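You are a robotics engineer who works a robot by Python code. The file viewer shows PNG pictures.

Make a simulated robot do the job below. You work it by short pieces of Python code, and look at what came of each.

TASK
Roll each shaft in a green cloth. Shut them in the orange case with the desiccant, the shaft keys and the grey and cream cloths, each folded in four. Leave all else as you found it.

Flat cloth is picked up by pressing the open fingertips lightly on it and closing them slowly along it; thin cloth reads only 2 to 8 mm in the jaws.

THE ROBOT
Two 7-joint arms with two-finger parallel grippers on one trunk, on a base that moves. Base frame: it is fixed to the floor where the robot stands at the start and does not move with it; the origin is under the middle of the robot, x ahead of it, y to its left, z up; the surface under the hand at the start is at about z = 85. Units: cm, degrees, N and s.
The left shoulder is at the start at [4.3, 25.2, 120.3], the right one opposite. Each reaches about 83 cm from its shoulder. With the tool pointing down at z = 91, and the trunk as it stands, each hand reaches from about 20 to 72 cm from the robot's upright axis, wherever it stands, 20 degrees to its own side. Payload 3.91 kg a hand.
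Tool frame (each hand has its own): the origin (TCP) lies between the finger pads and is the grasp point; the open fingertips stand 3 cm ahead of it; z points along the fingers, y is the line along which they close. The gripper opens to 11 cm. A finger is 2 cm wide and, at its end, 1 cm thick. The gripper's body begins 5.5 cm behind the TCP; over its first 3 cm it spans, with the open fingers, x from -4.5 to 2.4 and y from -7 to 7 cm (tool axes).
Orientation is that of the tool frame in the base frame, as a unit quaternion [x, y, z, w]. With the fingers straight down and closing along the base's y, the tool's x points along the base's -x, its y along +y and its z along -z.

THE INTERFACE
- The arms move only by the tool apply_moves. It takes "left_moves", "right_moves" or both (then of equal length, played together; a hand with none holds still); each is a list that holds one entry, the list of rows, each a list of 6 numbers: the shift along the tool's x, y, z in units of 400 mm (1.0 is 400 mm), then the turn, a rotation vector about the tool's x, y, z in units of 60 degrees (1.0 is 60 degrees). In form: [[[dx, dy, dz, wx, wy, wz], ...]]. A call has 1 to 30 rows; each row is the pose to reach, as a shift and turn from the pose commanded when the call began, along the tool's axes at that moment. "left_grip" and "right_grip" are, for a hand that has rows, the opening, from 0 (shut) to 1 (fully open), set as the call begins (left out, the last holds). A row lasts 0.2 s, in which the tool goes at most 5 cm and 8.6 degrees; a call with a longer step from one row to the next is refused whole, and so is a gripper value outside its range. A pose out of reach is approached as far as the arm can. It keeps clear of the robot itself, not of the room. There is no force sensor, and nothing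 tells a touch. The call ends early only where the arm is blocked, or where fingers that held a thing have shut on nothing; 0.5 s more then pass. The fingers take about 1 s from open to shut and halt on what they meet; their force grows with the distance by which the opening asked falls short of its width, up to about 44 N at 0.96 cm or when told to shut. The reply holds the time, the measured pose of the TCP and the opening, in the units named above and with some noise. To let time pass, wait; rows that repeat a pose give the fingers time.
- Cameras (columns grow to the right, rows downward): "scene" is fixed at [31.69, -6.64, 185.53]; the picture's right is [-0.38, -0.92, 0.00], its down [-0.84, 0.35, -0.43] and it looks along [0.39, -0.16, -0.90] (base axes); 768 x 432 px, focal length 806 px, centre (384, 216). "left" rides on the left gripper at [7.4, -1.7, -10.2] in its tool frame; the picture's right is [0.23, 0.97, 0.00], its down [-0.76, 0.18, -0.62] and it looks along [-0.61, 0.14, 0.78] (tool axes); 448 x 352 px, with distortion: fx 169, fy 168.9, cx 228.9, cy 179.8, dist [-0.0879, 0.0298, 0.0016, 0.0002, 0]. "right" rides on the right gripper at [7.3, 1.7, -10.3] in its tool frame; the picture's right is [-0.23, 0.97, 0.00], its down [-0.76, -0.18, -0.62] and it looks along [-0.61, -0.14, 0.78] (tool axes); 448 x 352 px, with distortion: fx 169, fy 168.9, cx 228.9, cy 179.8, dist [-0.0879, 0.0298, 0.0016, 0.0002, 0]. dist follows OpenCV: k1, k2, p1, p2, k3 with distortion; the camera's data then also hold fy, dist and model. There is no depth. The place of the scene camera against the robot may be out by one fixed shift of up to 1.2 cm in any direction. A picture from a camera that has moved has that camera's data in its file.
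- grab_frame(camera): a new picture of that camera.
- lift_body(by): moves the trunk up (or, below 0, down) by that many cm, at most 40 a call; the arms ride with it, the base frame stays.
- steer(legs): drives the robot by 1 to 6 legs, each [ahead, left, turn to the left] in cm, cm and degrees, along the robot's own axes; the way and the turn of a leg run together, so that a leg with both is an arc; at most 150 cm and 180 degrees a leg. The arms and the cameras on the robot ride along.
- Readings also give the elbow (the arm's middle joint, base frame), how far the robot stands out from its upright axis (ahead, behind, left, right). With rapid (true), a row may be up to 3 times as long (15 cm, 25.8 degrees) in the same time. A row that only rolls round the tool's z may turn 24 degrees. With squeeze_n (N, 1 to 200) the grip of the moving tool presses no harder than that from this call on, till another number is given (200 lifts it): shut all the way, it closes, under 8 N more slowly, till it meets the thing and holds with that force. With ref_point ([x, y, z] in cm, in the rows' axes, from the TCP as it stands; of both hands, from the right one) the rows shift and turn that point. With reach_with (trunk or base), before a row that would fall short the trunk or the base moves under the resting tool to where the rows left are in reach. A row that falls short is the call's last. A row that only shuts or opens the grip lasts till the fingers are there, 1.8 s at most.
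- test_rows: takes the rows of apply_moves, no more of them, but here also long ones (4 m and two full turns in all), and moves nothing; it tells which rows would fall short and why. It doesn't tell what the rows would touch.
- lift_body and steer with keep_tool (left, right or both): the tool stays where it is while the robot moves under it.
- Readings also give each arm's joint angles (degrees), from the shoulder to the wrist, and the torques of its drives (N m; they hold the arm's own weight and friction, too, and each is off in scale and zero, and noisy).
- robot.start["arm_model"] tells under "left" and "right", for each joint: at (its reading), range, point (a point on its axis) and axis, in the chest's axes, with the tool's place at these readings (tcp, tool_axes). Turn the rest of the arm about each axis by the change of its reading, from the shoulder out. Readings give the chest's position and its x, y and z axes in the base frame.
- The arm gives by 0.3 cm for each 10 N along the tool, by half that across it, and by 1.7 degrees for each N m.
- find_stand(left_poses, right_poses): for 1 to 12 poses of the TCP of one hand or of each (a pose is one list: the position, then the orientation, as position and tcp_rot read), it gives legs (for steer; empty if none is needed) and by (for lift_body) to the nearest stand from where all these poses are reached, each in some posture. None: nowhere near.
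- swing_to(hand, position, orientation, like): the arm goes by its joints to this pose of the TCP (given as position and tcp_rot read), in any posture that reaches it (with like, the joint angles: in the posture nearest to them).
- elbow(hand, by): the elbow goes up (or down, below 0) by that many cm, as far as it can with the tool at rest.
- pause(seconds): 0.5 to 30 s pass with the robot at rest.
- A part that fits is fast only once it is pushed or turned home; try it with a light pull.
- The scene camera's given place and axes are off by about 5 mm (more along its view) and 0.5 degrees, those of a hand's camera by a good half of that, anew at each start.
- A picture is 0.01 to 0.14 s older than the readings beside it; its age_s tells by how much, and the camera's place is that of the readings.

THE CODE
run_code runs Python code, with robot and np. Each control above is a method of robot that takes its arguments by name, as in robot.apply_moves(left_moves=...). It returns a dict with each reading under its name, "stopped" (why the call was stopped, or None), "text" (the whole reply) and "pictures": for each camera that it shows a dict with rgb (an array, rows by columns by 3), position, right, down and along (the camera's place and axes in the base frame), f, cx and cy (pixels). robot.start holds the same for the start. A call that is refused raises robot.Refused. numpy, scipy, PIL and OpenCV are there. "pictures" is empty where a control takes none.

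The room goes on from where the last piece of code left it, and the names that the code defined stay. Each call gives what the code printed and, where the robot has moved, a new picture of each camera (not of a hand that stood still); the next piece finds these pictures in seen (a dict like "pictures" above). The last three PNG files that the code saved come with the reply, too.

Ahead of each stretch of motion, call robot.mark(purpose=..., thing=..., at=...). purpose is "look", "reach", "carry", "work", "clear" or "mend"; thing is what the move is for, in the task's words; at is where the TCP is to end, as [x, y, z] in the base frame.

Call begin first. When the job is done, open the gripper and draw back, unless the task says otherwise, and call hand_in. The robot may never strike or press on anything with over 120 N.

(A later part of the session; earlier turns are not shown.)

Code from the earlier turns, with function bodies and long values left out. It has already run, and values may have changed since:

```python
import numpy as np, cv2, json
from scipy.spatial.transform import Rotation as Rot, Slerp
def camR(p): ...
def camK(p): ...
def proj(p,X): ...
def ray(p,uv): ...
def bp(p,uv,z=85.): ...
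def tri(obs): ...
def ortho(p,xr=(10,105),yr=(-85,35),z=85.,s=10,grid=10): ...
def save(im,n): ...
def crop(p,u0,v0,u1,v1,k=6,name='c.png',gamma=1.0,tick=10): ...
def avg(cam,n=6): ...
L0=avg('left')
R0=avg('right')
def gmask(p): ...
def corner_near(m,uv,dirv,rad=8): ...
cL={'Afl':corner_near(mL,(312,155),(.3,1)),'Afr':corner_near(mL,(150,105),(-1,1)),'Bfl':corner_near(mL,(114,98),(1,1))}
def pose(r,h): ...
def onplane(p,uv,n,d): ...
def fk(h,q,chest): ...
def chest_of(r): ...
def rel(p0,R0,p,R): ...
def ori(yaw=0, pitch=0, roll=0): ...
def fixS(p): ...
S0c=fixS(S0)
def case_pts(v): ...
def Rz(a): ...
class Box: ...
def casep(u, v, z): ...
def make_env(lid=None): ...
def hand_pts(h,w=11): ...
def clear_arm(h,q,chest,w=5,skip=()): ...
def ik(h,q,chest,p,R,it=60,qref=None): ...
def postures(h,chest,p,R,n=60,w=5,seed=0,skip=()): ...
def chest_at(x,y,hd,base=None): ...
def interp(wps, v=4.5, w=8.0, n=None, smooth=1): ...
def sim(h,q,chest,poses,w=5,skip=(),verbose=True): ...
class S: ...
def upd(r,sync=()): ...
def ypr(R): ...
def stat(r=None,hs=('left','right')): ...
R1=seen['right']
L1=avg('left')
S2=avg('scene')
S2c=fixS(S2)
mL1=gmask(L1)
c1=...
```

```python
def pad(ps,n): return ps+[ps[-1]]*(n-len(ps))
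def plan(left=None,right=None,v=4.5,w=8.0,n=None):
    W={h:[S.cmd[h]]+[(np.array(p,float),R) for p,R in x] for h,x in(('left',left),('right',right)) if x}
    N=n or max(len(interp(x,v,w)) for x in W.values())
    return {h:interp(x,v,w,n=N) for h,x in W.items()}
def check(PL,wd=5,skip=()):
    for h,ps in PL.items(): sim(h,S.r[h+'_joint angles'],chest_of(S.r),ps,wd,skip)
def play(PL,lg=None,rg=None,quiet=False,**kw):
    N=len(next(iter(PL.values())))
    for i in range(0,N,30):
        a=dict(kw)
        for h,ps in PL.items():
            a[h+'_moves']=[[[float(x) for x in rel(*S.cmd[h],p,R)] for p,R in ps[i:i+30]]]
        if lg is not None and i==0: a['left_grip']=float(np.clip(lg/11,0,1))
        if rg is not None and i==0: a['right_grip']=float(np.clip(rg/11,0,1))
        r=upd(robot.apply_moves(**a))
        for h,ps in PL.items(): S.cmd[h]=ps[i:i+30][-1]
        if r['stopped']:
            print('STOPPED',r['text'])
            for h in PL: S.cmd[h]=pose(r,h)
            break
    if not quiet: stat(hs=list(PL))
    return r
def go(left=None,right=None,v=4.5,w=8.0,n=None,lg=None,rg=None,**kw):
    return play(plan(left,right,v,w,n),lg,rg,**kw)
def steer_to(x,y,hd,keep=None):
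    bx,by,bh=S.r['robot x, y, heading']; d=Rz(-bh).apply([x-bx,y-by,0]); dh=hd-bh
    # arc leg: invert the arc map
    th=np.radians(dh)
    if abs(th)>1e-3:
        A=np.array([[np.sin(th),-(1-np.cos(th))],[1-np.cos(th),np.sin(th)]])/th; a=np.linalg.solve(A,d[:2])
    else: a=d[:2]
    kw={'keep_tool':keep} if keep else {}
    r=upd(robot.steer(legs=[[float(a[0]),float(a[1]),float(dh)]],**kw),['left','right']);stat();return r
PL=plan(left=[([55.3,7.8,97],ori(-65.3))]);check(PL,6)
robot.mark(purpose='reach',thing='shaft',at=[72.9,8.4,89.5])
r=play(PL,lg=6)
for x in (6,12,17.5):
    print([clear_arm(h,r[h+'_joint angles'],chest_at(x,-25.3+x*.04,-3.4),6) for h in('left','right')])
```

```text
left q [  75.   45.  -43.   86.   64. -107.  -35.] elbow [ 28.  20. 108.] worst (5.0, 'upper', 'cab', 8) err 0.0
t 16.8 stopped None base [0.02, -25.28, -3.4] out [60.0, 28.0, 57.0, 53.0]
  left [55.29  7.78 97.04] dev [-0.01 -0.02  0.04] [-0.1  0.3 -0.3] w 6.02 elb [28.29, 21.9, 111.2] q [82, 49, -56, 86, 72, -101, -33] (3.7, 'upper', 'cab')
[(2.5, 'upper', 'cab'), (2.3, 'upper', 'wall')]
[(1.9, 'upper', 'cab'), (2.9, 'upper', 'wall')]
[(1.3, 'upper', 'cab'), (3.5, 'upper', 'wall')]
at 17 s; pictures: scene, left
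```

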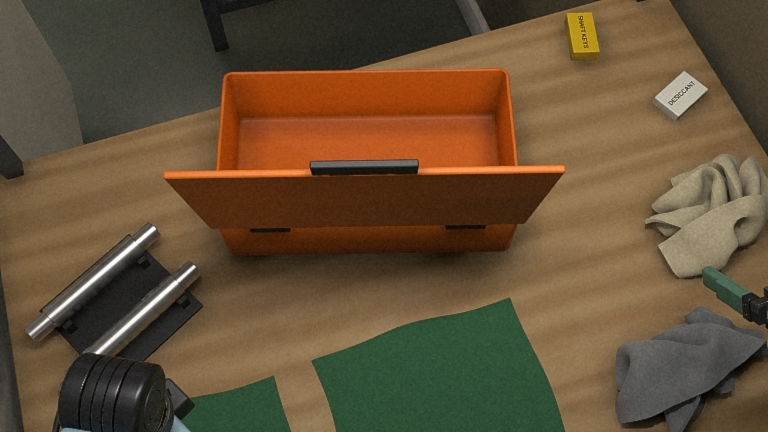

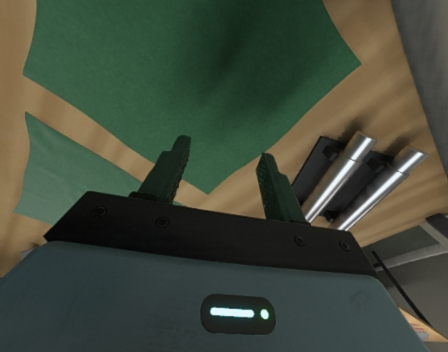

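```python
L2=avg('left')
r=upd(robot.elbow(hand='left',by=-7),['left']);stat(hs=['left'])
r=steer_to(17.5,-25.0,-3.4)
```

```text
t 18.2 stopped None base [0.02, -25.28, -3.4] out [60.0, 28.0, 53.0, 53.0]
  left [55.29  7.82 97.05] dev [0. 0. 0.] [0. 0. 0.] w 6.02 elb [28.51, 17.9, 104.71] q [69, 39, -30, 86, 54, -115, -40] (7.4, 'upper', 'cab')
t 20.0 stopped None base [16.55, -24.94, -3.3] out [60.0, 28.0, 53.0, 53.0]
  left [72.4   8.11 96.99] dev [0. 0. 0.] [0. 0. 0.] w 6.02 elb [45.48, 18.21, 104.7] q [69, 39, -30, 86, 54, -115, -40] (4.5, 'wrist', 'lid')
  right [ 61.97 -55.76 107.94] dev [0. 0. 0.] [0. 0. 0.] w 11.01 elb [34.3, -71.12, 98.52] q [50, 38, -14, 138, 31, -106, 37] (3.0, 'upper', 'wall')
at 20 s; pictures: scene, right, left
```

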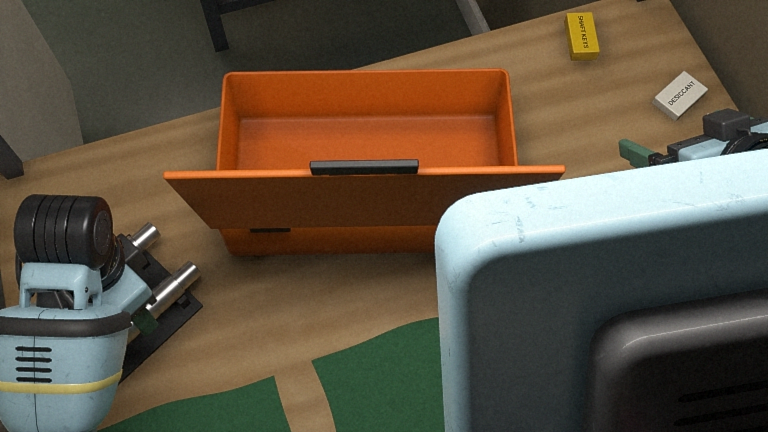

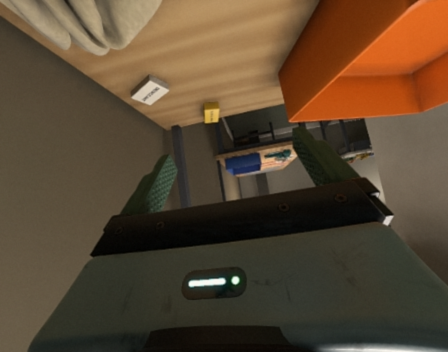

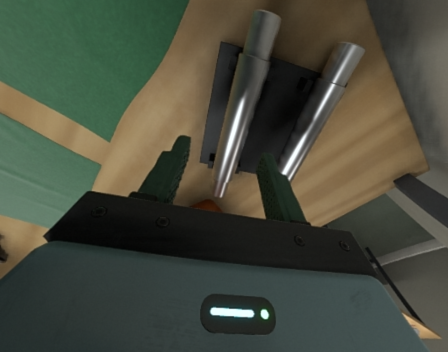

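```python
L3=avg('left');R3=avg('right')
crop(L3,170,0,380,220,5,'a.png',.7)
crop(L2,270,110,448,250,6,'b.png',.7)
```

```text
at 20 s; pictures: a.png, b.png
```

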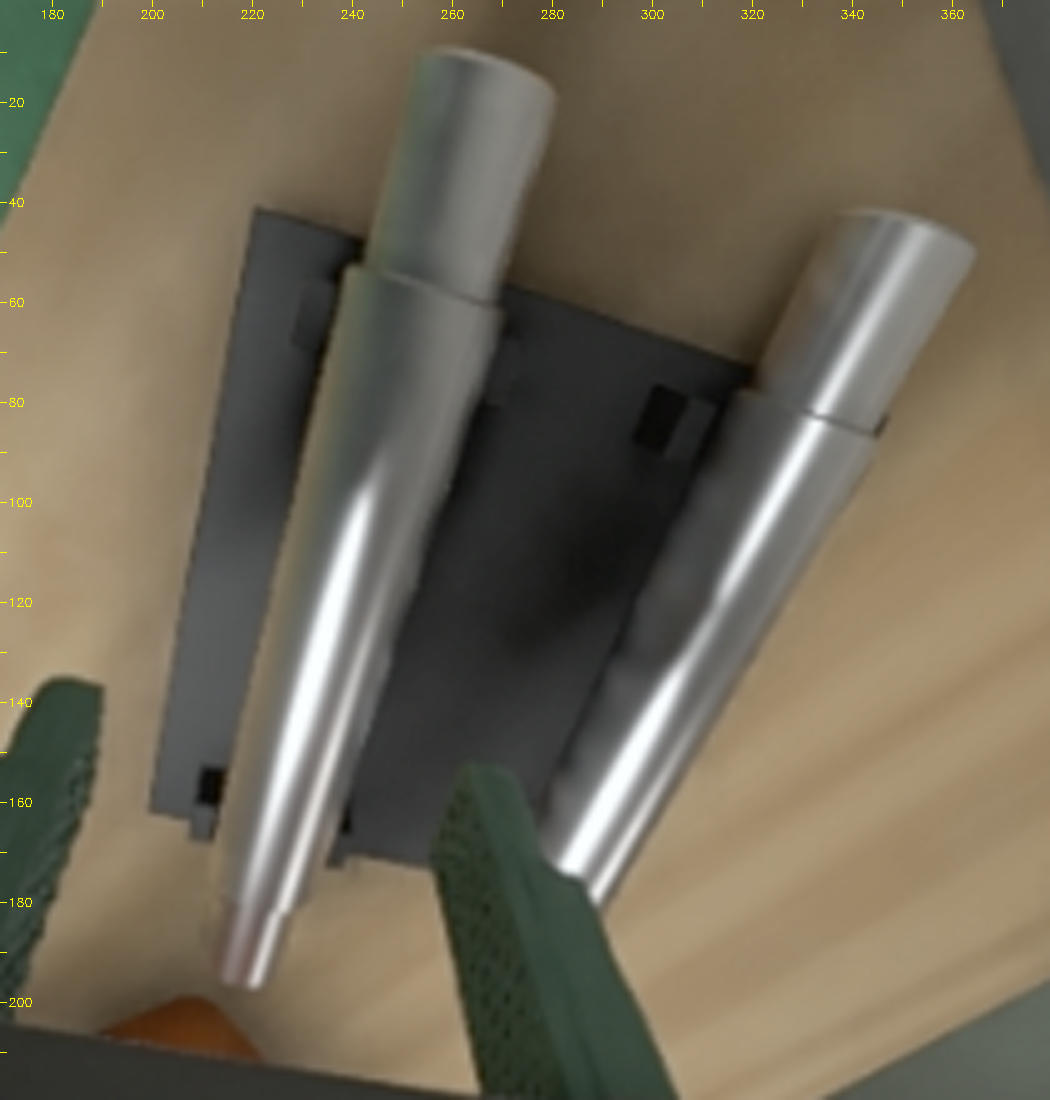

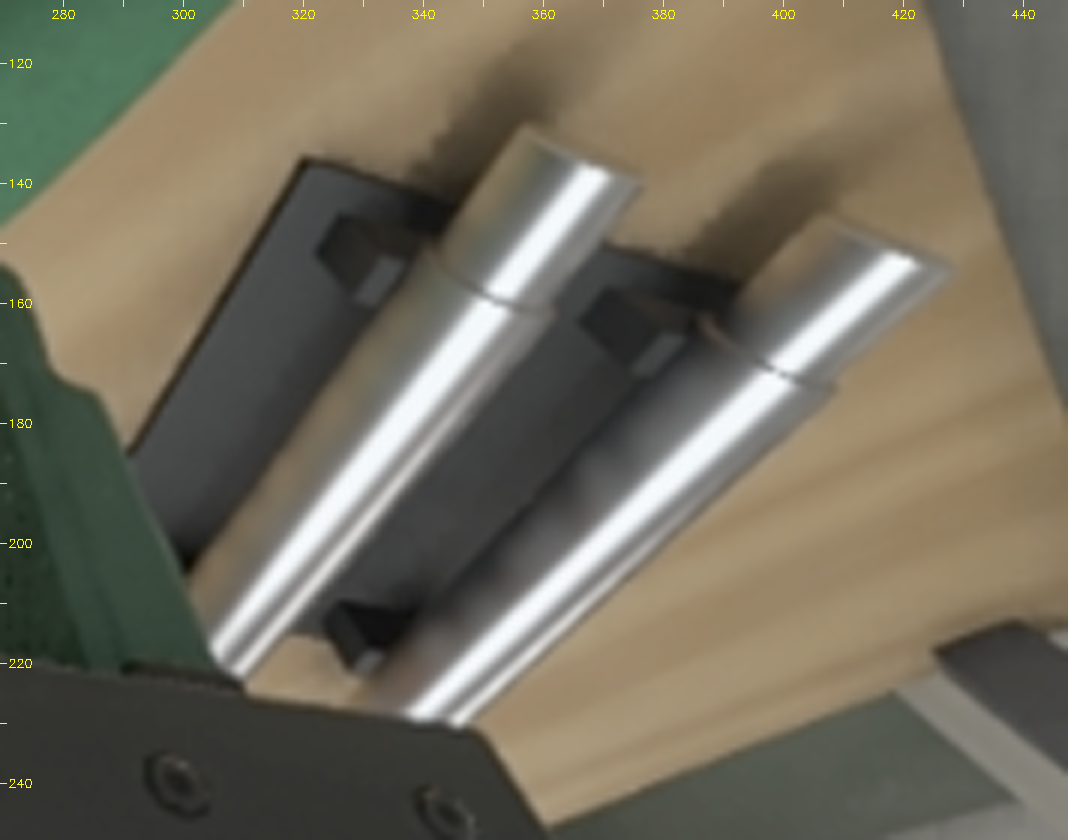

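```python
def mid(p,a,b):
    d=ray(p,[a,b]);m=d.sum(0);m/=np.linalg.norm(m);return proj(p,np.array(p['position'])+m*20)[0],np.arccos(d[0]@d[1])
n3,a3=mid(L3,(238,52.5),(269.5,61));n2,a2=mid(L2,(340,148),(362,161));X=tri([(L3,n3),(L2,n2)]);print('near shoulder',X,2*np.sin(a3/2)*np.linalg.norm(X[0]-L3['position']))
f3,a3=mid(L3,(316.5,77),(345.5,86.5));f2,a2=mid(L2,(385.5,162),(408.5,174));Y=tri([(L3,f3),(L2,f2)]);print('far shoulder',Y,2*np.sin(a3/2)*np.linalg.norm(Y[0]-L3['position']))
print('plate',tri([(L3,(220.5,40.7)),(L2,(320,135.5))]),tri([(L3,(220.5,40.7)),(L2,(320,135.5)),(L0,(261,165))]),tri([(L3,(199,161.5)),(L0,(180.5,177.5)),(L1,(229.5,186))]))
z=X[0][2]
for z in (87.8,88.3):
  a=bp(L3,[n3,(221,178),(267,13),(217.5,193)],z);print(a,a[:2].mean(0),a[2:].mean(0),np.degrees(np.arctan2(a[1,0]-a[0,0],a[0,1]-a[1,1])))
  print(bp(L3,[f3,(286,169.5),(351,45)],z))
print('finger mid',mid(L3,(190,137),(262,152.5)),proj(L3,S.cmd['left'][0]+S.cmd['left'][1].apply([[1,0,3],[1,-3,3],[1,3,3]])))
```

```text
near shoulder (array([69.91, 15.16, 88.41]), [array([-0.3,  0.5]), array([ 0.3, -0.2])]) 3.0159517227937083
far shoulder (array([77.35, 18.39, 88.41]), [array([-1.5,  1.2]), array([ 1.4, -0.6])]) 2.9359849934660067
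plate (array([66.56, 14.19, 85.37]), [array([-0.7,  1.2]), array([ 0.8, -0.7])]) (array([66.69, 14.09, 85.39]), [array([-0.3,  3. ]), array([0.7, 0.4]), array([ 1.4, -1. ])]) (array([72.82,  0.18, 85.48]), [array([0.1, 1.5]), array([ 0.6, -0.4]), array([ 0.3, -0.3])])
[[69.97 15.24 87.8 ]
 [76.2   1.39 87.8 ]
 [68.72 18.27 87.8 ]
 [77.53 -1.36 87.8 ]] [73.09  8.32 87.8 ] [73.13  8.46 87.8 ] 24.23406730029228
[[77.67 18.69 87.8 ]
 [82.54  8.28 87.8 ]
 [76.44 21.63 87.8 ]]
[[69.92 15.21 88.3 ]
 [75.99  1.72 88.3 ]
 [68.7  18.17 88.3 ]
 [77.28 -0.96 88.3 ]] [72.95  8.47 88.3 ] [72.99  8.6  88.3 ] 24.234067300292295
[[77.42 18.58 88.3 ]
 [82.17  8.43 88.3 ]
 [76.22 21.43 88.3 ]]
finger mid (array([226.35, 144.67]), np.float64(0.4233346919230017)) [[230.43 143.2 ]
 [195.63 135.94]
 [263.37 150.36]]
at 20 s; pictures: none, as the robot has not moved
```

```python
Rs=ori(-65.6)
robot.mark(purpose='reach',thing='shaft',at=[73.25,8.6,90.3])
go(left=[([73.25,8.6,94],Rs),([73.25,8.6,90.3],Rs)],v=2.5)
def grip(lg=None,rg=None,n=1,**kw):
    PL={}
    if lg is not None: PL['left']=[S.cmd['left']]*n
    if rg is not None: PL['right']=[S.cmd['right']]*n
    return play(PL,lg,rg,**kw)
r=grip(lg=0); tq0=np.array(r['left_joint torques'])
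robot.mark(purpose='carry',thing='shaft',at=[49.9,-22.8,88.7])
r=go(left=[([73.25,8.6,93.5],Rs)],v=2)
def force(h,r,tq0):
    t,R,pts,axs=fk(h,r[h+'_joint angles'],chest_of(r));J=np.cross(axs,t-pts)/100
    return np.linalg.lstsq(J,np.array(r[h+'_joint torques'])-tq0,rcond=None)[0]
print(force('left',r,tq0),tq0,r['left_joint torques'])
```

```text
t 21.1 stopped None base [16.6, -24.94, -3.3] out [61.0, 28.0, 54.0, 53.0]
  left [73.23  8.58 90.32] dev [-0.02 -0.02  0.02] [-0.   0.2  0.3] w 6.02 elb [44.71, 19.0, 104.42] q [67, 41, -39, 80, 56, -102, -41] (5.0, 'upper', 'cab')
t 21.9 stopped None base [16.6, -24.94, -3.3] out [61.0, 28.0, 54.0, 53.0]
  left [73.22  8.59 90.32] dev [-0.03 -0.01  0.02] [-0.1  0.2 -0.1] w 2.91 elb [44.62, 18.98, 104.39] q [67, 41, -39, 80, 56, -102, -41] (5.0, 'upper', 'cab')
t 22.7 stopped None base [16.59, -24.94, -3.3] out [61.0, 28.0, 54.0, 53.0]
  left [73.19  8.61 93.54] dev [-0.06  0.01  0.04] [-0.   0.2 -0.3] w 2.91 elb [45.21, 19.31, 105.5] q [70, 42, -38, 82, 58, -106, -40] (4.7, 'upper', 'cab')
[ 1.48 -1.95  1.87] [17.4   6.14  6.46  3.32 -0.03 -0.03  0.05] [19.12, 4.8, 6.75, 3.51, 0.05, -0.2, 0.11]
at 23 s; pictures: scene, left
```

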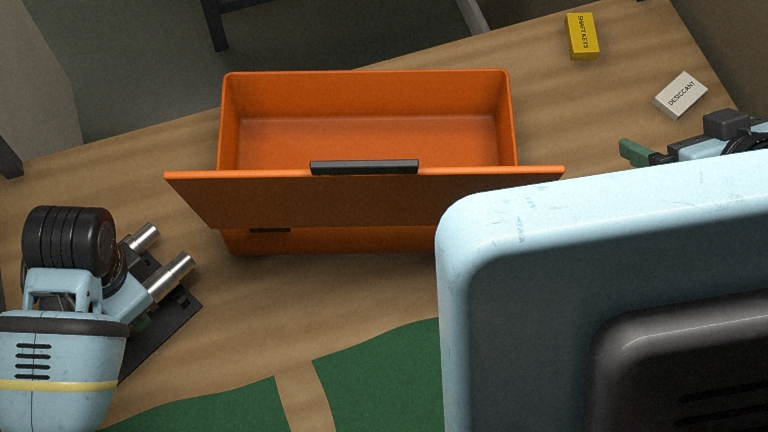

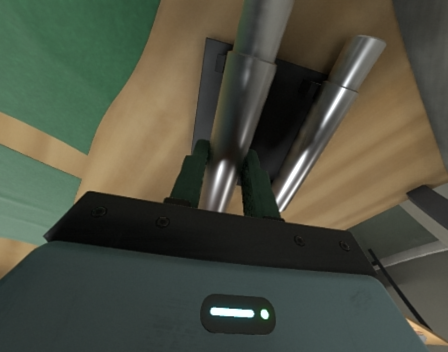

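```python
TZ=85.1
def fixL(p):
    q=dict(p); Rc=camR(p); ty=Rc.T@np.array([0.97,0.18,0.14]); q['position']=np.array(p['position'])+0.3*ty; return q
def omask(p,xr,yr,s=10,z=85.2):
    im=ortho(p,xr,yr,z,s,0).astype(float); return ((im[...,1]-im[...,0])/(im.sum(-1)+30)>0.03)&(im.sum(-1)>90)
xr=(25,68);yr=(-42,30)
for nm,p in (('scene',S0c),('L1',fixL(L1)),('L2',fixL(L2)),('R0',R0)):
    m=omask(p,xr,yr); out=[]
    for y in (21,17,13,9,5,1,-3,-12,-16,-20,-24,-28,-32,-35):
        c=m[:,int((yr[1]-y)*10)]; i=np.nonzero(c)[0]
        out.append(round(xr[1]-i[0]/10,1) if len(i) else None)
    print(nm,out)
m=omask(R0,xr,yr);print('near',[round(xr[1]-np.nonzero(m[250:,int((yr[1]-y)*10)][:135])[0][-1]/10-25,1) for y in (21,17,13,9,5,1,-1,-9,-12,-16,-20,-24,-28,-32)])
for nm,p in (('scene',S0c),('L2',fixL(L2)),('R0',R0)):
  m=omask(p,xr,yr)
  for x in (57,50,43,36):
    rw=m[int((xr[1]-x)*10)].astype(int); print(nm,x,(yr[1]-np.nonzero(np.diff(rw))[0]/10).round(1))
Rb=ori(-94.3)
path=[([68,2,93.5],ori(-70)),([64,-5,93.3],ori(-78)),([57,-16,92.5],ori(-88)),([49.6,-22.8,90.5],Rb)]
PL=plan(left=path);check(PL,3)
```

```text
scene [np.float64(68.0), np.float64(68.0), np.float64(68.0), np.float64(64.6), np.float64(68.0), np.float64(60.8), np.float64(60.5), np.float64(60.4), np.float64(60.2), np.float64(60.3), np.float64(60.1), np.float64(59.4), np.float64(58.7), np.float64(58.5)]
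L1 [np.float64(63.0), np.float64(62.8), np.float64(62.8), np.float64(62.8), np.float64(62.0), np.float64(61.2), np.float64(60.8), np.float64(60.6), np.float64(60.3), np.float64(60.4), np.float64(60.3), np.float64(59.5), None, None]
L2 [np.float64(63.0), np.float64(62.7), np.float64(62.8), np.float64(62.7), np.float64(68.0), np.float64(61.1), np.float64(60.7), np.float64(50.1), np.float64(47.1), np.float64(41.8), np.float64(40.7), np.float64(39.6), np.float64(68.0), np.float64(68.0)]
R0 [np.float64(52.8), np.float64(68.0), np.float64(63.1), np.float64(59.4), np.float64(57.4), np.float64(66.5), np.float64(59.1), np.float64(58.9), np.float64(58.8), np.float64(58.8), np.float64(58.6), np.float64(57.9), np.float64(57.2), np.float64(57.1)]
near [np.float64(35.4), np.float64(35.6), np.float64(35.1), np.float64(34.7), np.float64(34.4), np.float64(33.7), np.float64(33.3), np.float64(33.2), np.float64(33.4), np.float64(33.2), np.float64(32.7), np.float64(32.4), np.float64(32.0), np.float64(31.2)]
scene 57 [  4.7  -4.6 -10.1 -36.8]
scene 50 [-12.1 -36.6]
scene 43 [-29. -36.]
scene 36 []
L2 57 [ 22.3  -4.7 -10.2 -11.4 -34.5]
L2 50 [ 18.3  15.6  15.5  -4.5  -9.6 -12.6 -37.8]
L2 43 [ 13.   -3.5  -8.6 -17.8 -41.1]
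L2 36 [  7.2  -2.4  -7.9 -35.3]
R0 57 [ 20.6   7.9   7.6   7.    6.5   4.7  -1.4  -4.7 -10.4 -36. ]
R0 50 [ 21.5   2.7  -3.4  -6.7  -9.9 -36. ]
R0 43 [ 22.5  -3.7  -8.9 -35.5]
R0 36 [ 23.5  -2.6  -8.2 -34.2]
left q [  65.   17.  -66.  121.   54. -115.   -5.] elbow [47.  6. 98.] worst (1.5, 'wrist', 'lid', 1) err 0.0
at 23 s; pictures: none, as the robot has not moved
```

```python
Rb=ori(-94.5)
path=[([67,3,93.3],ori(-70)),([62.5,-4.5,93],ori(-78)),([56,-15,92.3],ori(-88)),([49.8,-23,90.3],Rb)]
PL=plan(left=path);check(PL,3);r=play(PL)
tq0=np.array(r['left_joint torques'])
r=go(left=[([49.8,-23,88.5],Rb)],v=0.6); print(force('left',r,tq0))
```

```text
left q [  64.   17.  -66.  120.   54. -115.   -6.] elbow [47.  6. 98.] worst (2.9, 'wrist', 'lid', 1) err 0.0
t 25.0 stopped None base [16.6, -24.93, -3.3] out [50.0, 28.0, 41.0, 52.0]
  left [ 49.78 -23.    90.38] dev [-0.02  0.    0.08] [-0.  -0.2  0.4] w 2.91 elb [51.31, 7.52, 105.39] q [81, 21, -83, 120, 65, -100, 4] (9.7, 'wrist', 'lid')
t 26.0 stopped None base [16.6, -24.94, -3.3] out [50.0, 28.0, 41.0, 53.0]
  left [ 49.8  -23.05  88.57] dev [ 0.   -0.05  0.07] [ 0.1 -0.2  0.4] w 2.91 elb [50.9, 7.59, 104.61] q [80, 22, -84, 119, 63, -98, 3] (9.1, 'body', 'table')
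[-0.72 -1.69 -1.86]
at 26 s; pictures: scene, left
```

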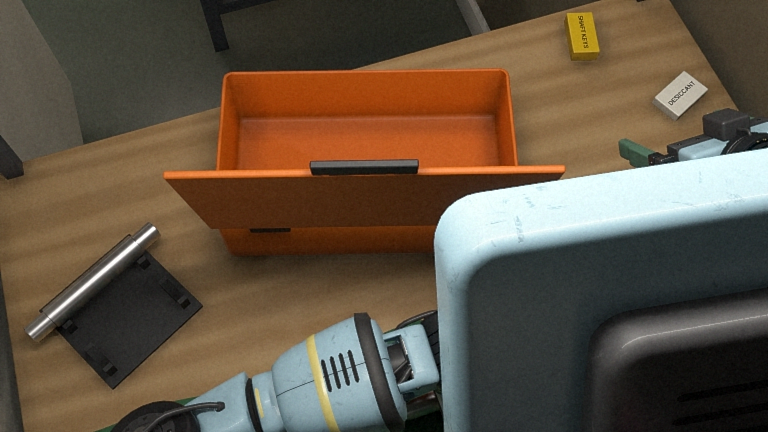

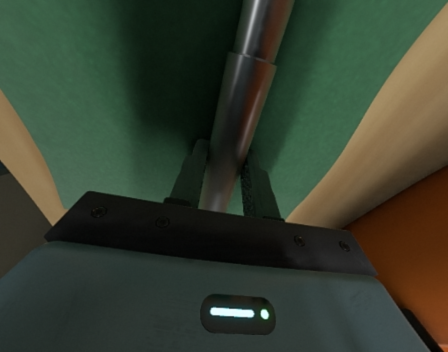

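```python
La=avg('left',3);tq1=np.array(r['left_joint torques'])
r=go(left=[([49.8,-23,88.15],Rb)],v=0.3); print(force('left',r,tq1),r['left_joint torques'],tq1)
Lb=avg('left',3)
save(np.hstack([crop(La,170,0,320,220,4),crop(Lb,170,0,320,220,4)]),'c.png')
```

```text
t 26.5 stopped None base [16.6, -24.94, -3.3] out [50.0, 28.0, 41.0, 53.0]
  left [ 49.81 -23.06  88.55] dev [ 0.01 -0.06  0.4 ] [-0.  -0.3  0.4] w 2.91 elb [50.9, 7.59, 104.61] q [80, 22, -84, 119, 63, -98, 3] (9.1, 'body', 'table')
[ 0.18 -1.1  -8.7 ] [12.3, -1.31, 5.33, 1.72, -0.09, 0.0, 0.07] [15.32 -2.    6.9   2.87  0.13 -0.11  0.17]
at 27 s; pictures: scene, c.png
```

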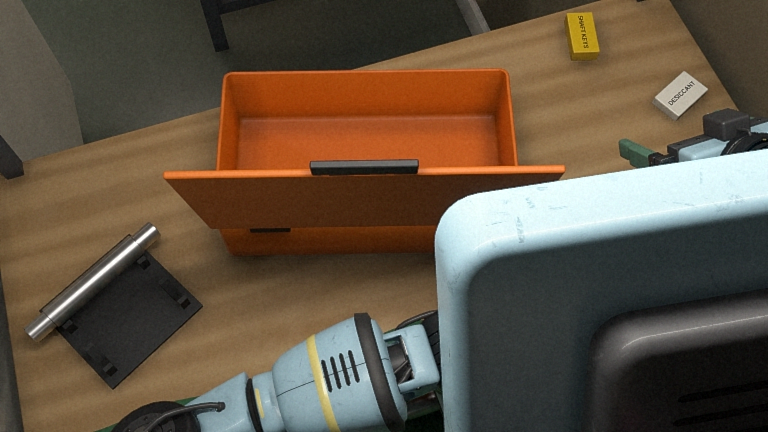

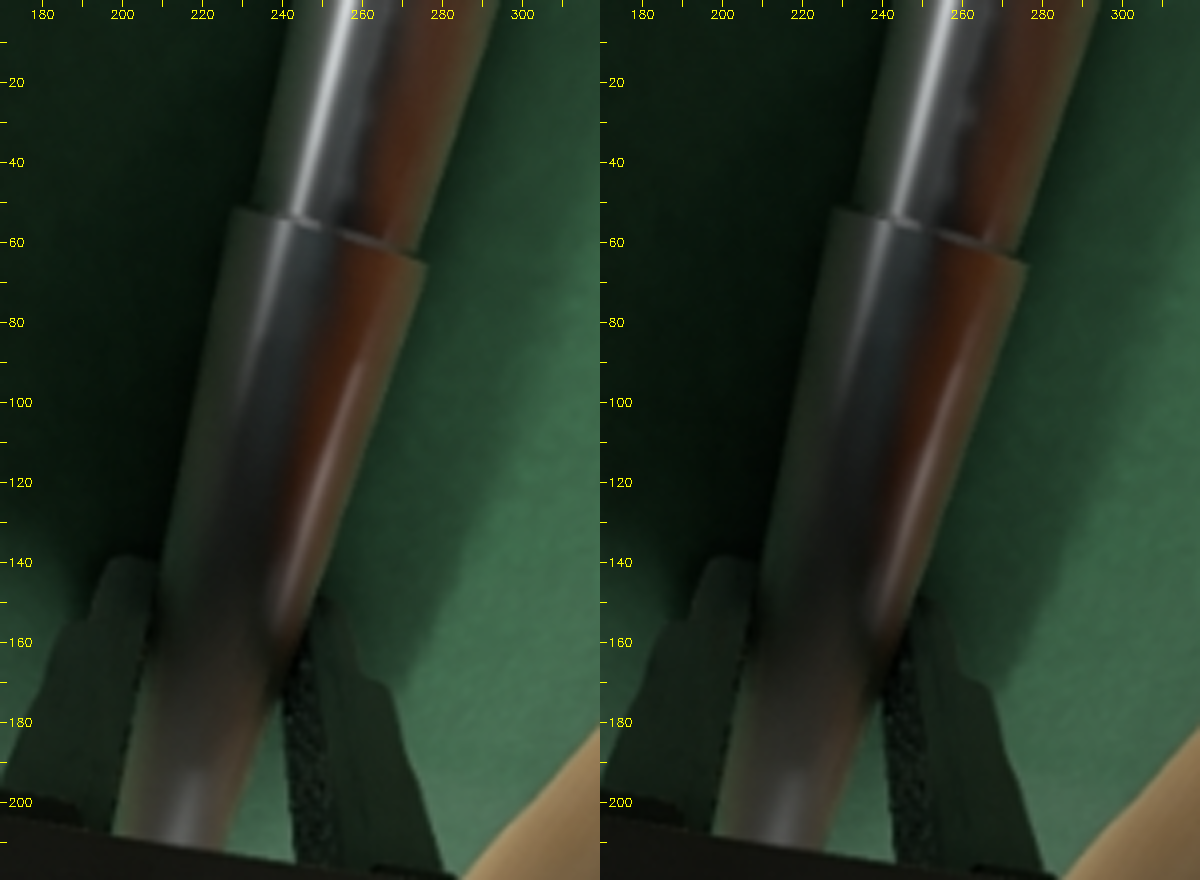

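```python
robot.mark(purpose='clear',thing='shaft',at=[49.8,-23,93.5])
play({'left':[(np.array([49.8,-23,88.5]),Rb)]*2+interp([([49.8,-23,88.5],Rb),([49.8,-23,93.5],Rb)],2.5)},lg=5.0)
Lc=avg('left',3)
robot.mark(purpose='reach',thing='shaft',at=[80.65,11.9,90.3])
r=upd(robot.elbow(hand='left',by=-6),['left']);stat(hs=['left'])
path=[([56,-15,94.3],ori(-88)),([62.5,-4.5,94.5],ori(-78)),([67.5,3,94.5],ori(-70)),([74,8,94.7],Rs),([80.65,11.9,94.7],Rs)]
PL=plan(left=path,v=4.8);check(PL,6)
save(ortho(fixL(Lc),(30,66),(-42,-4),85.2,20,5),'a.png')
```

```text
t 27.8 stopped None base [16.6, -24.94, -3.3] out [50.0, 28.0, 41.0, 53.0]
  left [ 49.75 -22.98  93.61] dev [-0.05  0.02  0.11] [-0.  -0.3 -0.3] w 5.02 elb [52.7, 7.39, 108.3] q [87, 21, -83, 122, 71, -100, 6] (9.0, 'wrist', 'lid')
t 28.8 stopped None base [16.6, -24.94, -3.3] out [50.0, 28.0, 40.0, 53.0]
  left [ 49.8  -23.02  93.61] dev [0. 0. 0.] [0. 0. 0.] w 5.02 elb [49.59, 5.99, 101.88] q [73, 18, -70, 122, 63, -113, 0] (8.9, 'wrist', 'lid')
left q [ 88.  37. -56.  53.  64. -96. -52.] elbow [ 50.  16. 112.] worst (2.0, 'upper', 'cab', 6) err 0.0
at 29 s; pictures: scene, left, a.png
```

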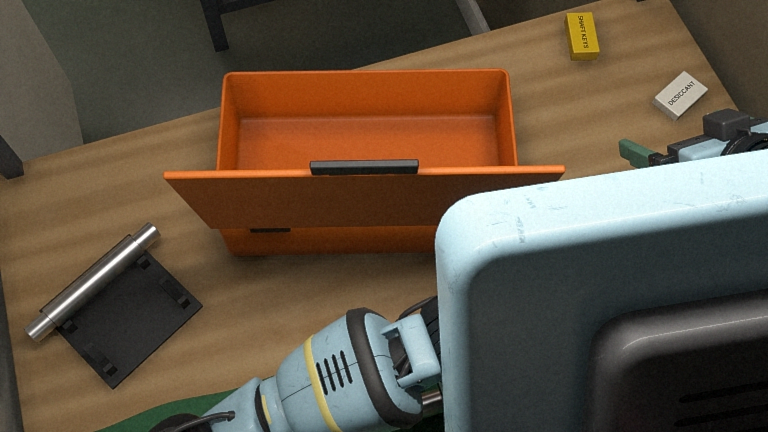

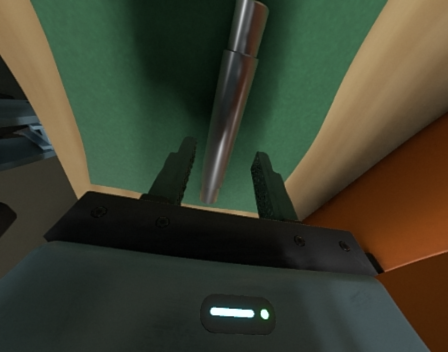

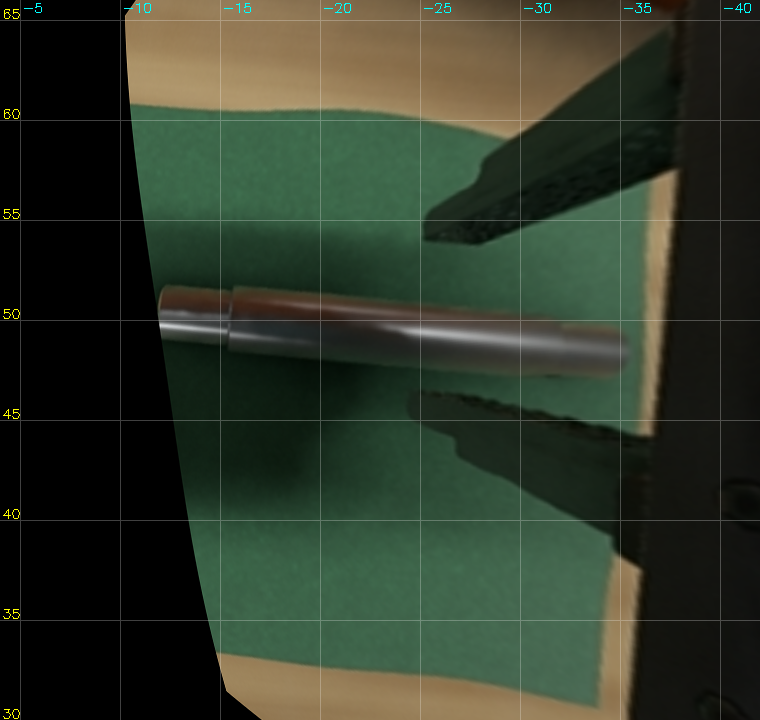

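```python
r=play(PL,lg=6)
L4=fixL(avg('left',3))
im=ortho(L4,(68,92),(-2,26),88.4,30,2)
save(im,'a.png')
```

```text
t 31.4 stopped None base [16.59, -24.94, -3.3] out [68.0, 28.0, 52.0, 53.0]
  left [80.44 12.12 94.63] dev [-0.21  0.22 -0.07] [0.1 0.1 0.3] w 6.02 elb [50.08, 17.42, 113.91] q [94, 40, -70, 54, 75, -91, -50] (6.3, 'upper', 'cab')
at 31 s; pictures: scene, left, a.png
```

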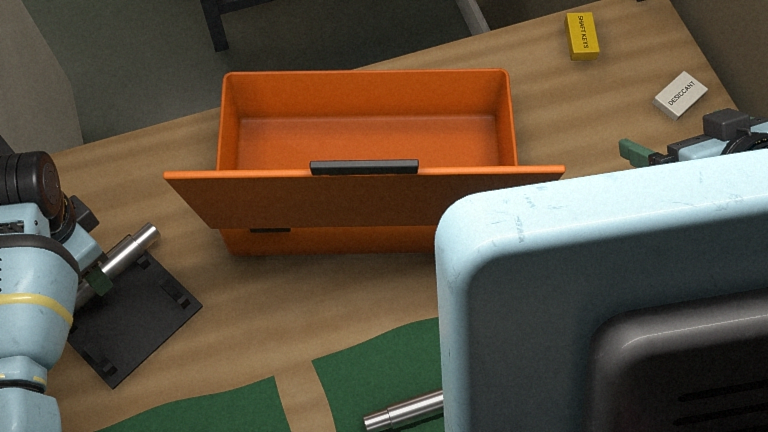

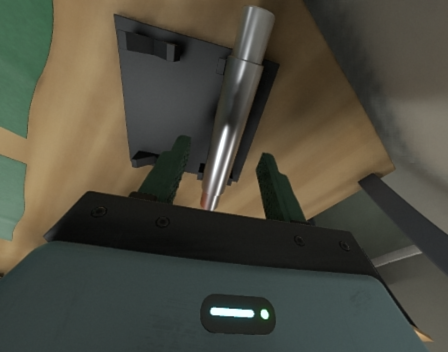

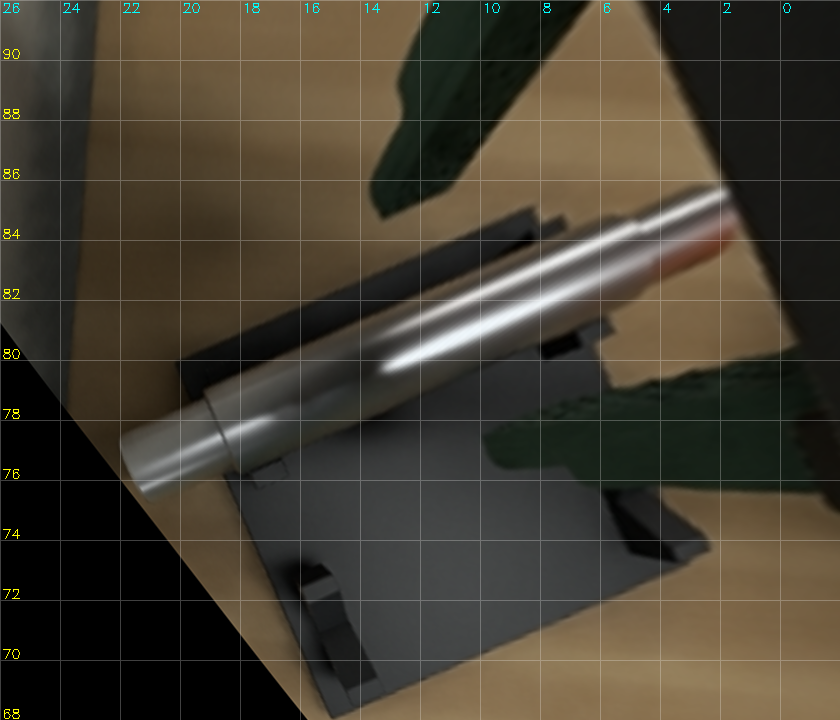

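```python
def resync(*hs,k=0.35):
    for h in hs:
        p,R=pose(S.r,h); Rc=S.cmd[h][1]
        S.cmd[h]=(p,Rot.from_rotvec((R*Rc.inv()).as_rotvec()*k)*Rc)
resync('left')
go(left=[([80.6,11.9,92.5],Rs),([80.6,11.9,90.3],Rs)],v=2.3)
r=grip(lg=0)
robot.mark(purpose='carry',thing='shaft',at=[52,9.3,88.6])
PL=plan(left=[([80.6,11.9,93.3],Rs),([78,11.3,94],ori(-69))],v=2.2);check(PL,3);r=play(PL)
print([[clear_arm(h,r[h+'_joint angles'],chest_at(x,-25,-3.4),6) for h in('left','right')] for x in (12,6,0,-3)])
```

```text
t 32.2 stopped None base [16.6, -24.94, -3.3] out [68.0, 28.0, 51.0, 53.0]
  left [80.57 11.85 90.19] dev [-0.03 -0.05 -0.11] [0.1 0.2 0.3] w 6.02 elb [50.19, 16.4, 111.99] q [90, 38, -70, 51, 74, -87, -51] (7.2, 'upper', 'cab')
t 33.0 stopped None base [16.6, -24.94, -3.3] out [68.0, 28.0, 51.0, 53.0]
  left [80.58 11.86 90.22] dev [-0.02 -0.04 -0.08] [0.1 0.2 0.3] w 2.94 elb [50.19, 16.4, 111.99] q [90, 38, -70, 50, 74, -87, -51] (7.3, 'upper', 'cab')
left q [ 91.  45. -69.  65.  75. -91. -48.] elbow [ 48.  20. 113.] worst (4.1, 'upper', 'cab', 2) err 0.0
t 34.0 stopped None base [16.59, -24.94, -3.3] out [65.0, 28.0, 54.0, 53.0]
  left [77.99 11.26 93.87] dev [-0.01 -0.04 -0.13] [0.2 0.1 0.3] w 2.94 elb [48.42, 19.7, 113.4] q [92, 45, -71, 65, 76, -91, -47] (4.1, 'upper', 'cab')
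[[(4.4, 'upper', 'cab'), (2.7, 'upper', 'wall')], [(4.7, 'upper', 'cab'), (2.3, 'upper', 'wall')], [(5.1, 'upper', 'cab'), (1.9, 'upper', 'wall')], [(5.5, 'upper', 'cab'), (1.7, 'upper', 'wall')]]
at 34 s; pictures: scene, left
```

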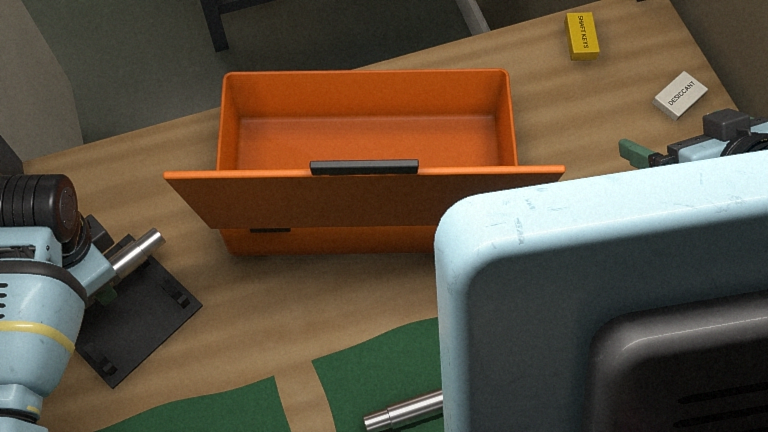

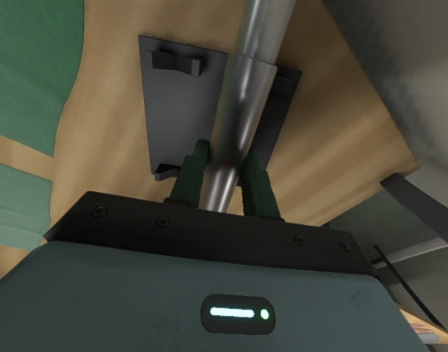

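```python
r=steer_to(-1,-24.2,-3.4)
Ra=ori(-94.7)
PL=plan(left=[([54,9.8,92],ori(-90)),([52.2,9.2,90.0],Ra)],v=3.5,w=6.5);check(PL,3);r=play(PL)
resync('left')
r=go(left=[([52.2,9.2,88.35],Ra)],v=0.6)
```

```text
t 36.1 stopped None base [-1.23, -24.5, -3.4] out [65.0, 28.0, 54.0, 53.0]
  left [60.33 11.89 93.92] dev [0. 0. 0.] [0. 0. 0.] w 2.91 elb [30.69, 20.41, 113.4] q [92, 45, -71, 65, 76, -91, -47] (4.5, 'upper', 'cab')
  right [ 44.22 -55.06 107.92] dev [0. 0. 0.] [0. 0. 0.] w 11.01 elb [16.48, -70.4, 98.52] q [50, 38, -14, 138, 31, -106, 37] (2.5, 'upper', 'wall')
left q [ 84.  55. -73.  90.  76. -86. -58.] elbow [ 26.  25. 112.] worst (2.0, 'upper', 'cab', 3) err 0.0
t 37.5 stopped None base [-1.25, -24.5, -3.4] out [57.0, 28.0, 58.0, 53.0]
  left [52.11  9.26 90.09] dev [-0.09  0.06  0.09] [-0.  -0.2  0.2] w 2.91 elb [25.71, 25.11, 111.81] q [84, 55, -72, 90, 76, -86, -58] (2.1, 'upper', 'cab')
t 38.4 stopped None base [-1.25, -24.5, -3.4] out [57.0, 28.0, 58.0, 53.0]
  left [52.29  9.19 88.42] dev [ 0.09 -0.01  0.07] [ 0.1 -0.2  0.2] w 2.91 elb [25.8, 24.69, 111.09] q [82, 54, -72, 89, 74, -84, -59] (2.3, 'upper', 'cab')
at 38 s; pictures: scene, right, left
```

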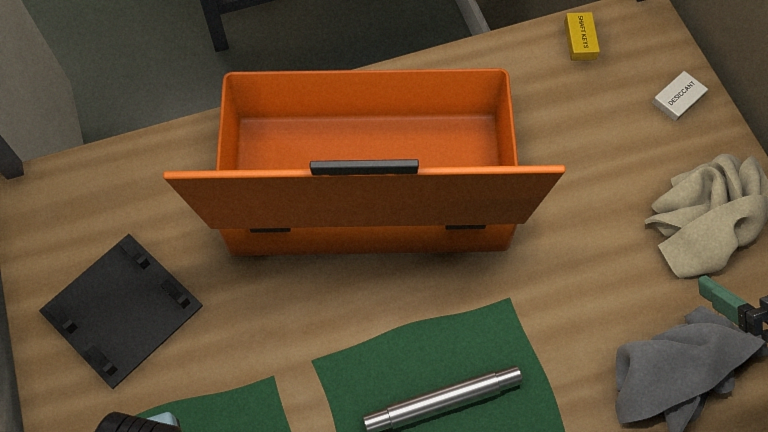

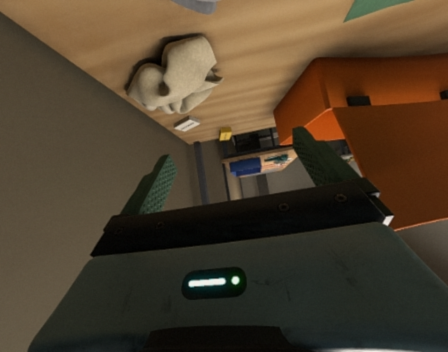

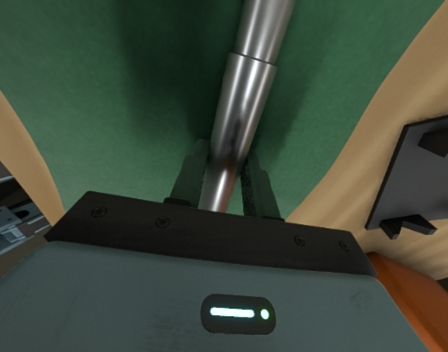

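```python
S3=avg('scene');S3c=fixS(S3)
robot.mark(purpose='clear',thing='shaft',at=[52.2,9.2,93.3])
play({'left':[(np.array([52.2,9.2,88.3]),Ra)]*2+interp([([52.2,9.2,88.3],Ra),([52.2,9.2,93.3],Ra)],2.5)},lg=5.0,quiet=True)
L5=fixL(avg('left',3));resync('left')
def tipat(c,R,off=(1,0,3)): return np.array(c,float)-R.apply(off)
Rp=ori(-4.6,12)
cLp=np.array([58.4,-13.3,85.2]);cRp=np.array([56.55,-33.8,85.2])
robot.mark(purpose='reach',thing='green cloth',at=tipat(cLp,Rp).tolist())
PL=plan(left=[([54,-4,94],ori(-45,6)),(tipat(cLp+[0,0,4.5],Rp),ori(-10,12)),(tipat(cLp+[0,0,1.5],Rp),Rp)],right=[([52,-38,96],ori(-4.6,22)),(tipat(cRp+[0,0,1.5],Rp),Rp)],v=3.5)
check(PL,4)
r=play(PL,lg=3.6,rg=3.6)
save(ortho(S3c,(40,66),(-42,-4),86.7,20,5),'a.png')
save(ortho(L5,(30,66),(-10,28),85.2,20,5),'b.png')
```

```text
left q [ 84.  24. -71.  79.  57. -85.  49.] elbow [ 34.  10. 108.] worst (2.0, 'upper', 'cab', 0) err 0.0
right q [  68.    1.  -40.   73.   24. -101.   39.] elbow [ 28. -50. 100.] worst (3.1, 'wrist', 'lid', 11) err 0.0
t 42.8 stopped None base [-1.26, -24.5, -3.4] out [62.0, 28.0, 44.0, 32.0]
  left [ 58.72 -13.45  89.88] dev [-0.03 -0.12  0.04] [ 0.  -0.1 -0. ] w 3.62 elb [34.1, 9.8, 107.48] q [84, 24, -70, 79, 56, -86, 48] (8.8, 'wrist', 'lid')
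  right [ 56.72 -33.79  89.92] dev [-0.18  0.04  0.08] [ 0.2 -0.1  0. ] w 3.62 elb [28.4, -50.59, 100.22] q [69, 2, -42, 74, 26, -101, 41] (3.3, 'wrist', 'lid')
at 43 s; pictures: scene, right, left, a.png, b.png
```

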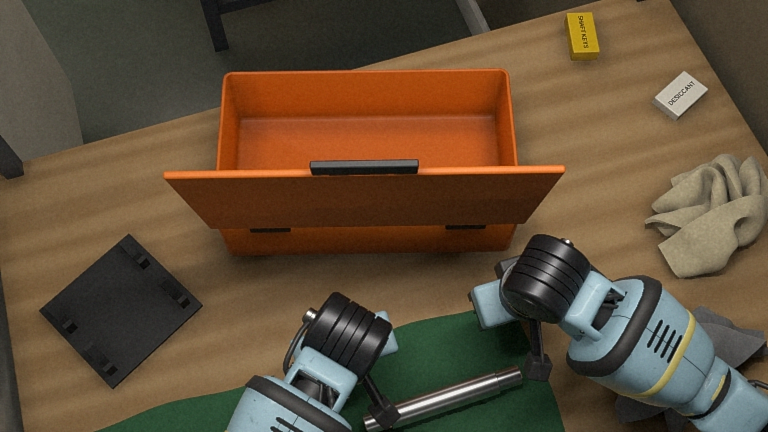

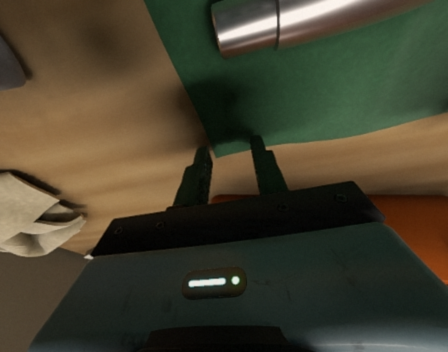

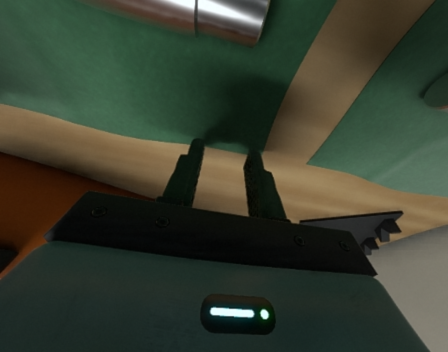

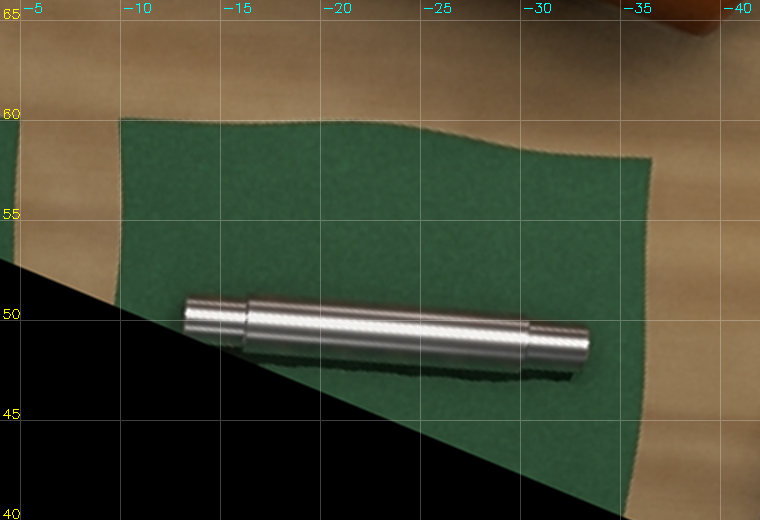

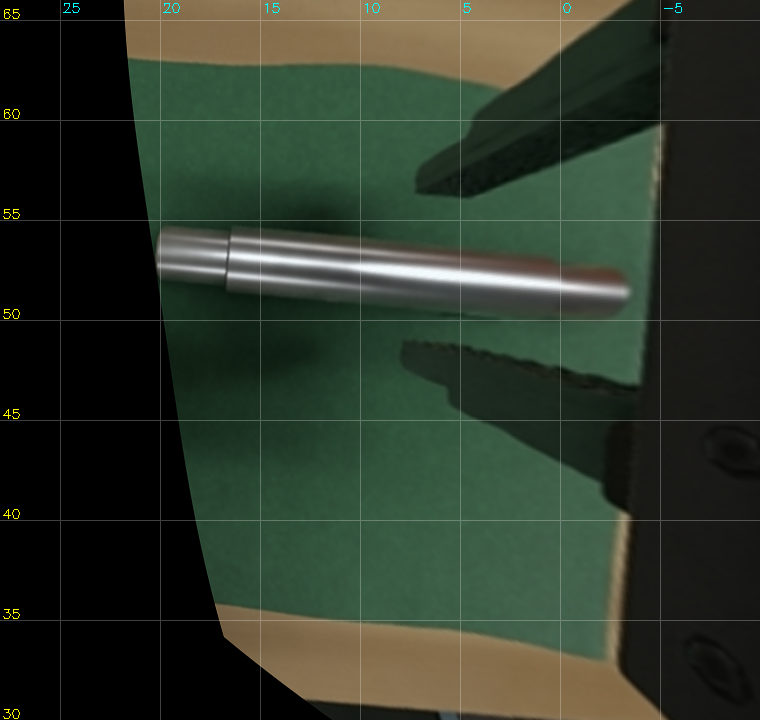

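```python
resync('left','right')
L6=avg('left',4);R6=avg('right',4)
def overlay(p,pts,u0,v0,u1,v1,k=6,gamma=.6,name=None,col=(255,0,0)):
    im=crop(p,u0,v0,u1,v1,k,'tmp.png',gamma)
    for uv in proj(p,pts):
        cv2.circle(im,(int((uv[0]-u0+.5)*k),int((uv[1]-v0+.5)*k)),3,col,-1)
    if name: save(im,name)
    return im
def tips(h,dz=0,r=None):
    r=r or S.r; p,R=S.cmd[h]; w=r[h+'_grip_width']
    return p+R.apply([[x,s*(w/2+t),3] for x in(-1,1) for s in(-1,1) for t in(0,1)])+[0,0,dz]
a=overlay(L6,np.r_[tips('left')],160,90,310,200);b=overlay(R6,tips('right'),160,90,310,200)
save(np.hstack([a,b]),'a.png')
save(np.hstack([ortho(fixL(L6),(46,66),(-24,-4),85.2,30,2),ortho(R6,(46,66),(-44,-24),85.2,30,2)]),'b.png')
print(tips('left'),tips('right'))
```

```text
[[ 60.17 -15.38  87.15]
 [ 60.09 -16.38  87.15]
 [ 60.46 -11.77  87.15]
 [ 60.54 -10.78  87.15]
 [ 58.22 -15.23  86.74]
 [ 58.14 -16.22  86.74]
 [ 58.51 -11.62  86.74]
 [ 58.59 -10.62  86.74]] [[ 58.17 -35.72  87.19]
 [ 58.09 -36.72  87.19]
 [ 58.46 -32.11  87.2 ]
 [ 58.54 -31.11  87.2 ]
 [ 56.22 -35.56  86.77]
 [ 56.14 -36.56  86.77]
 [ 56.51 -31.95  86.78]
 [ 56.59 -30.96  86.78]]
at 43 s; pictures: tmp.png, a.png, b.png
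```

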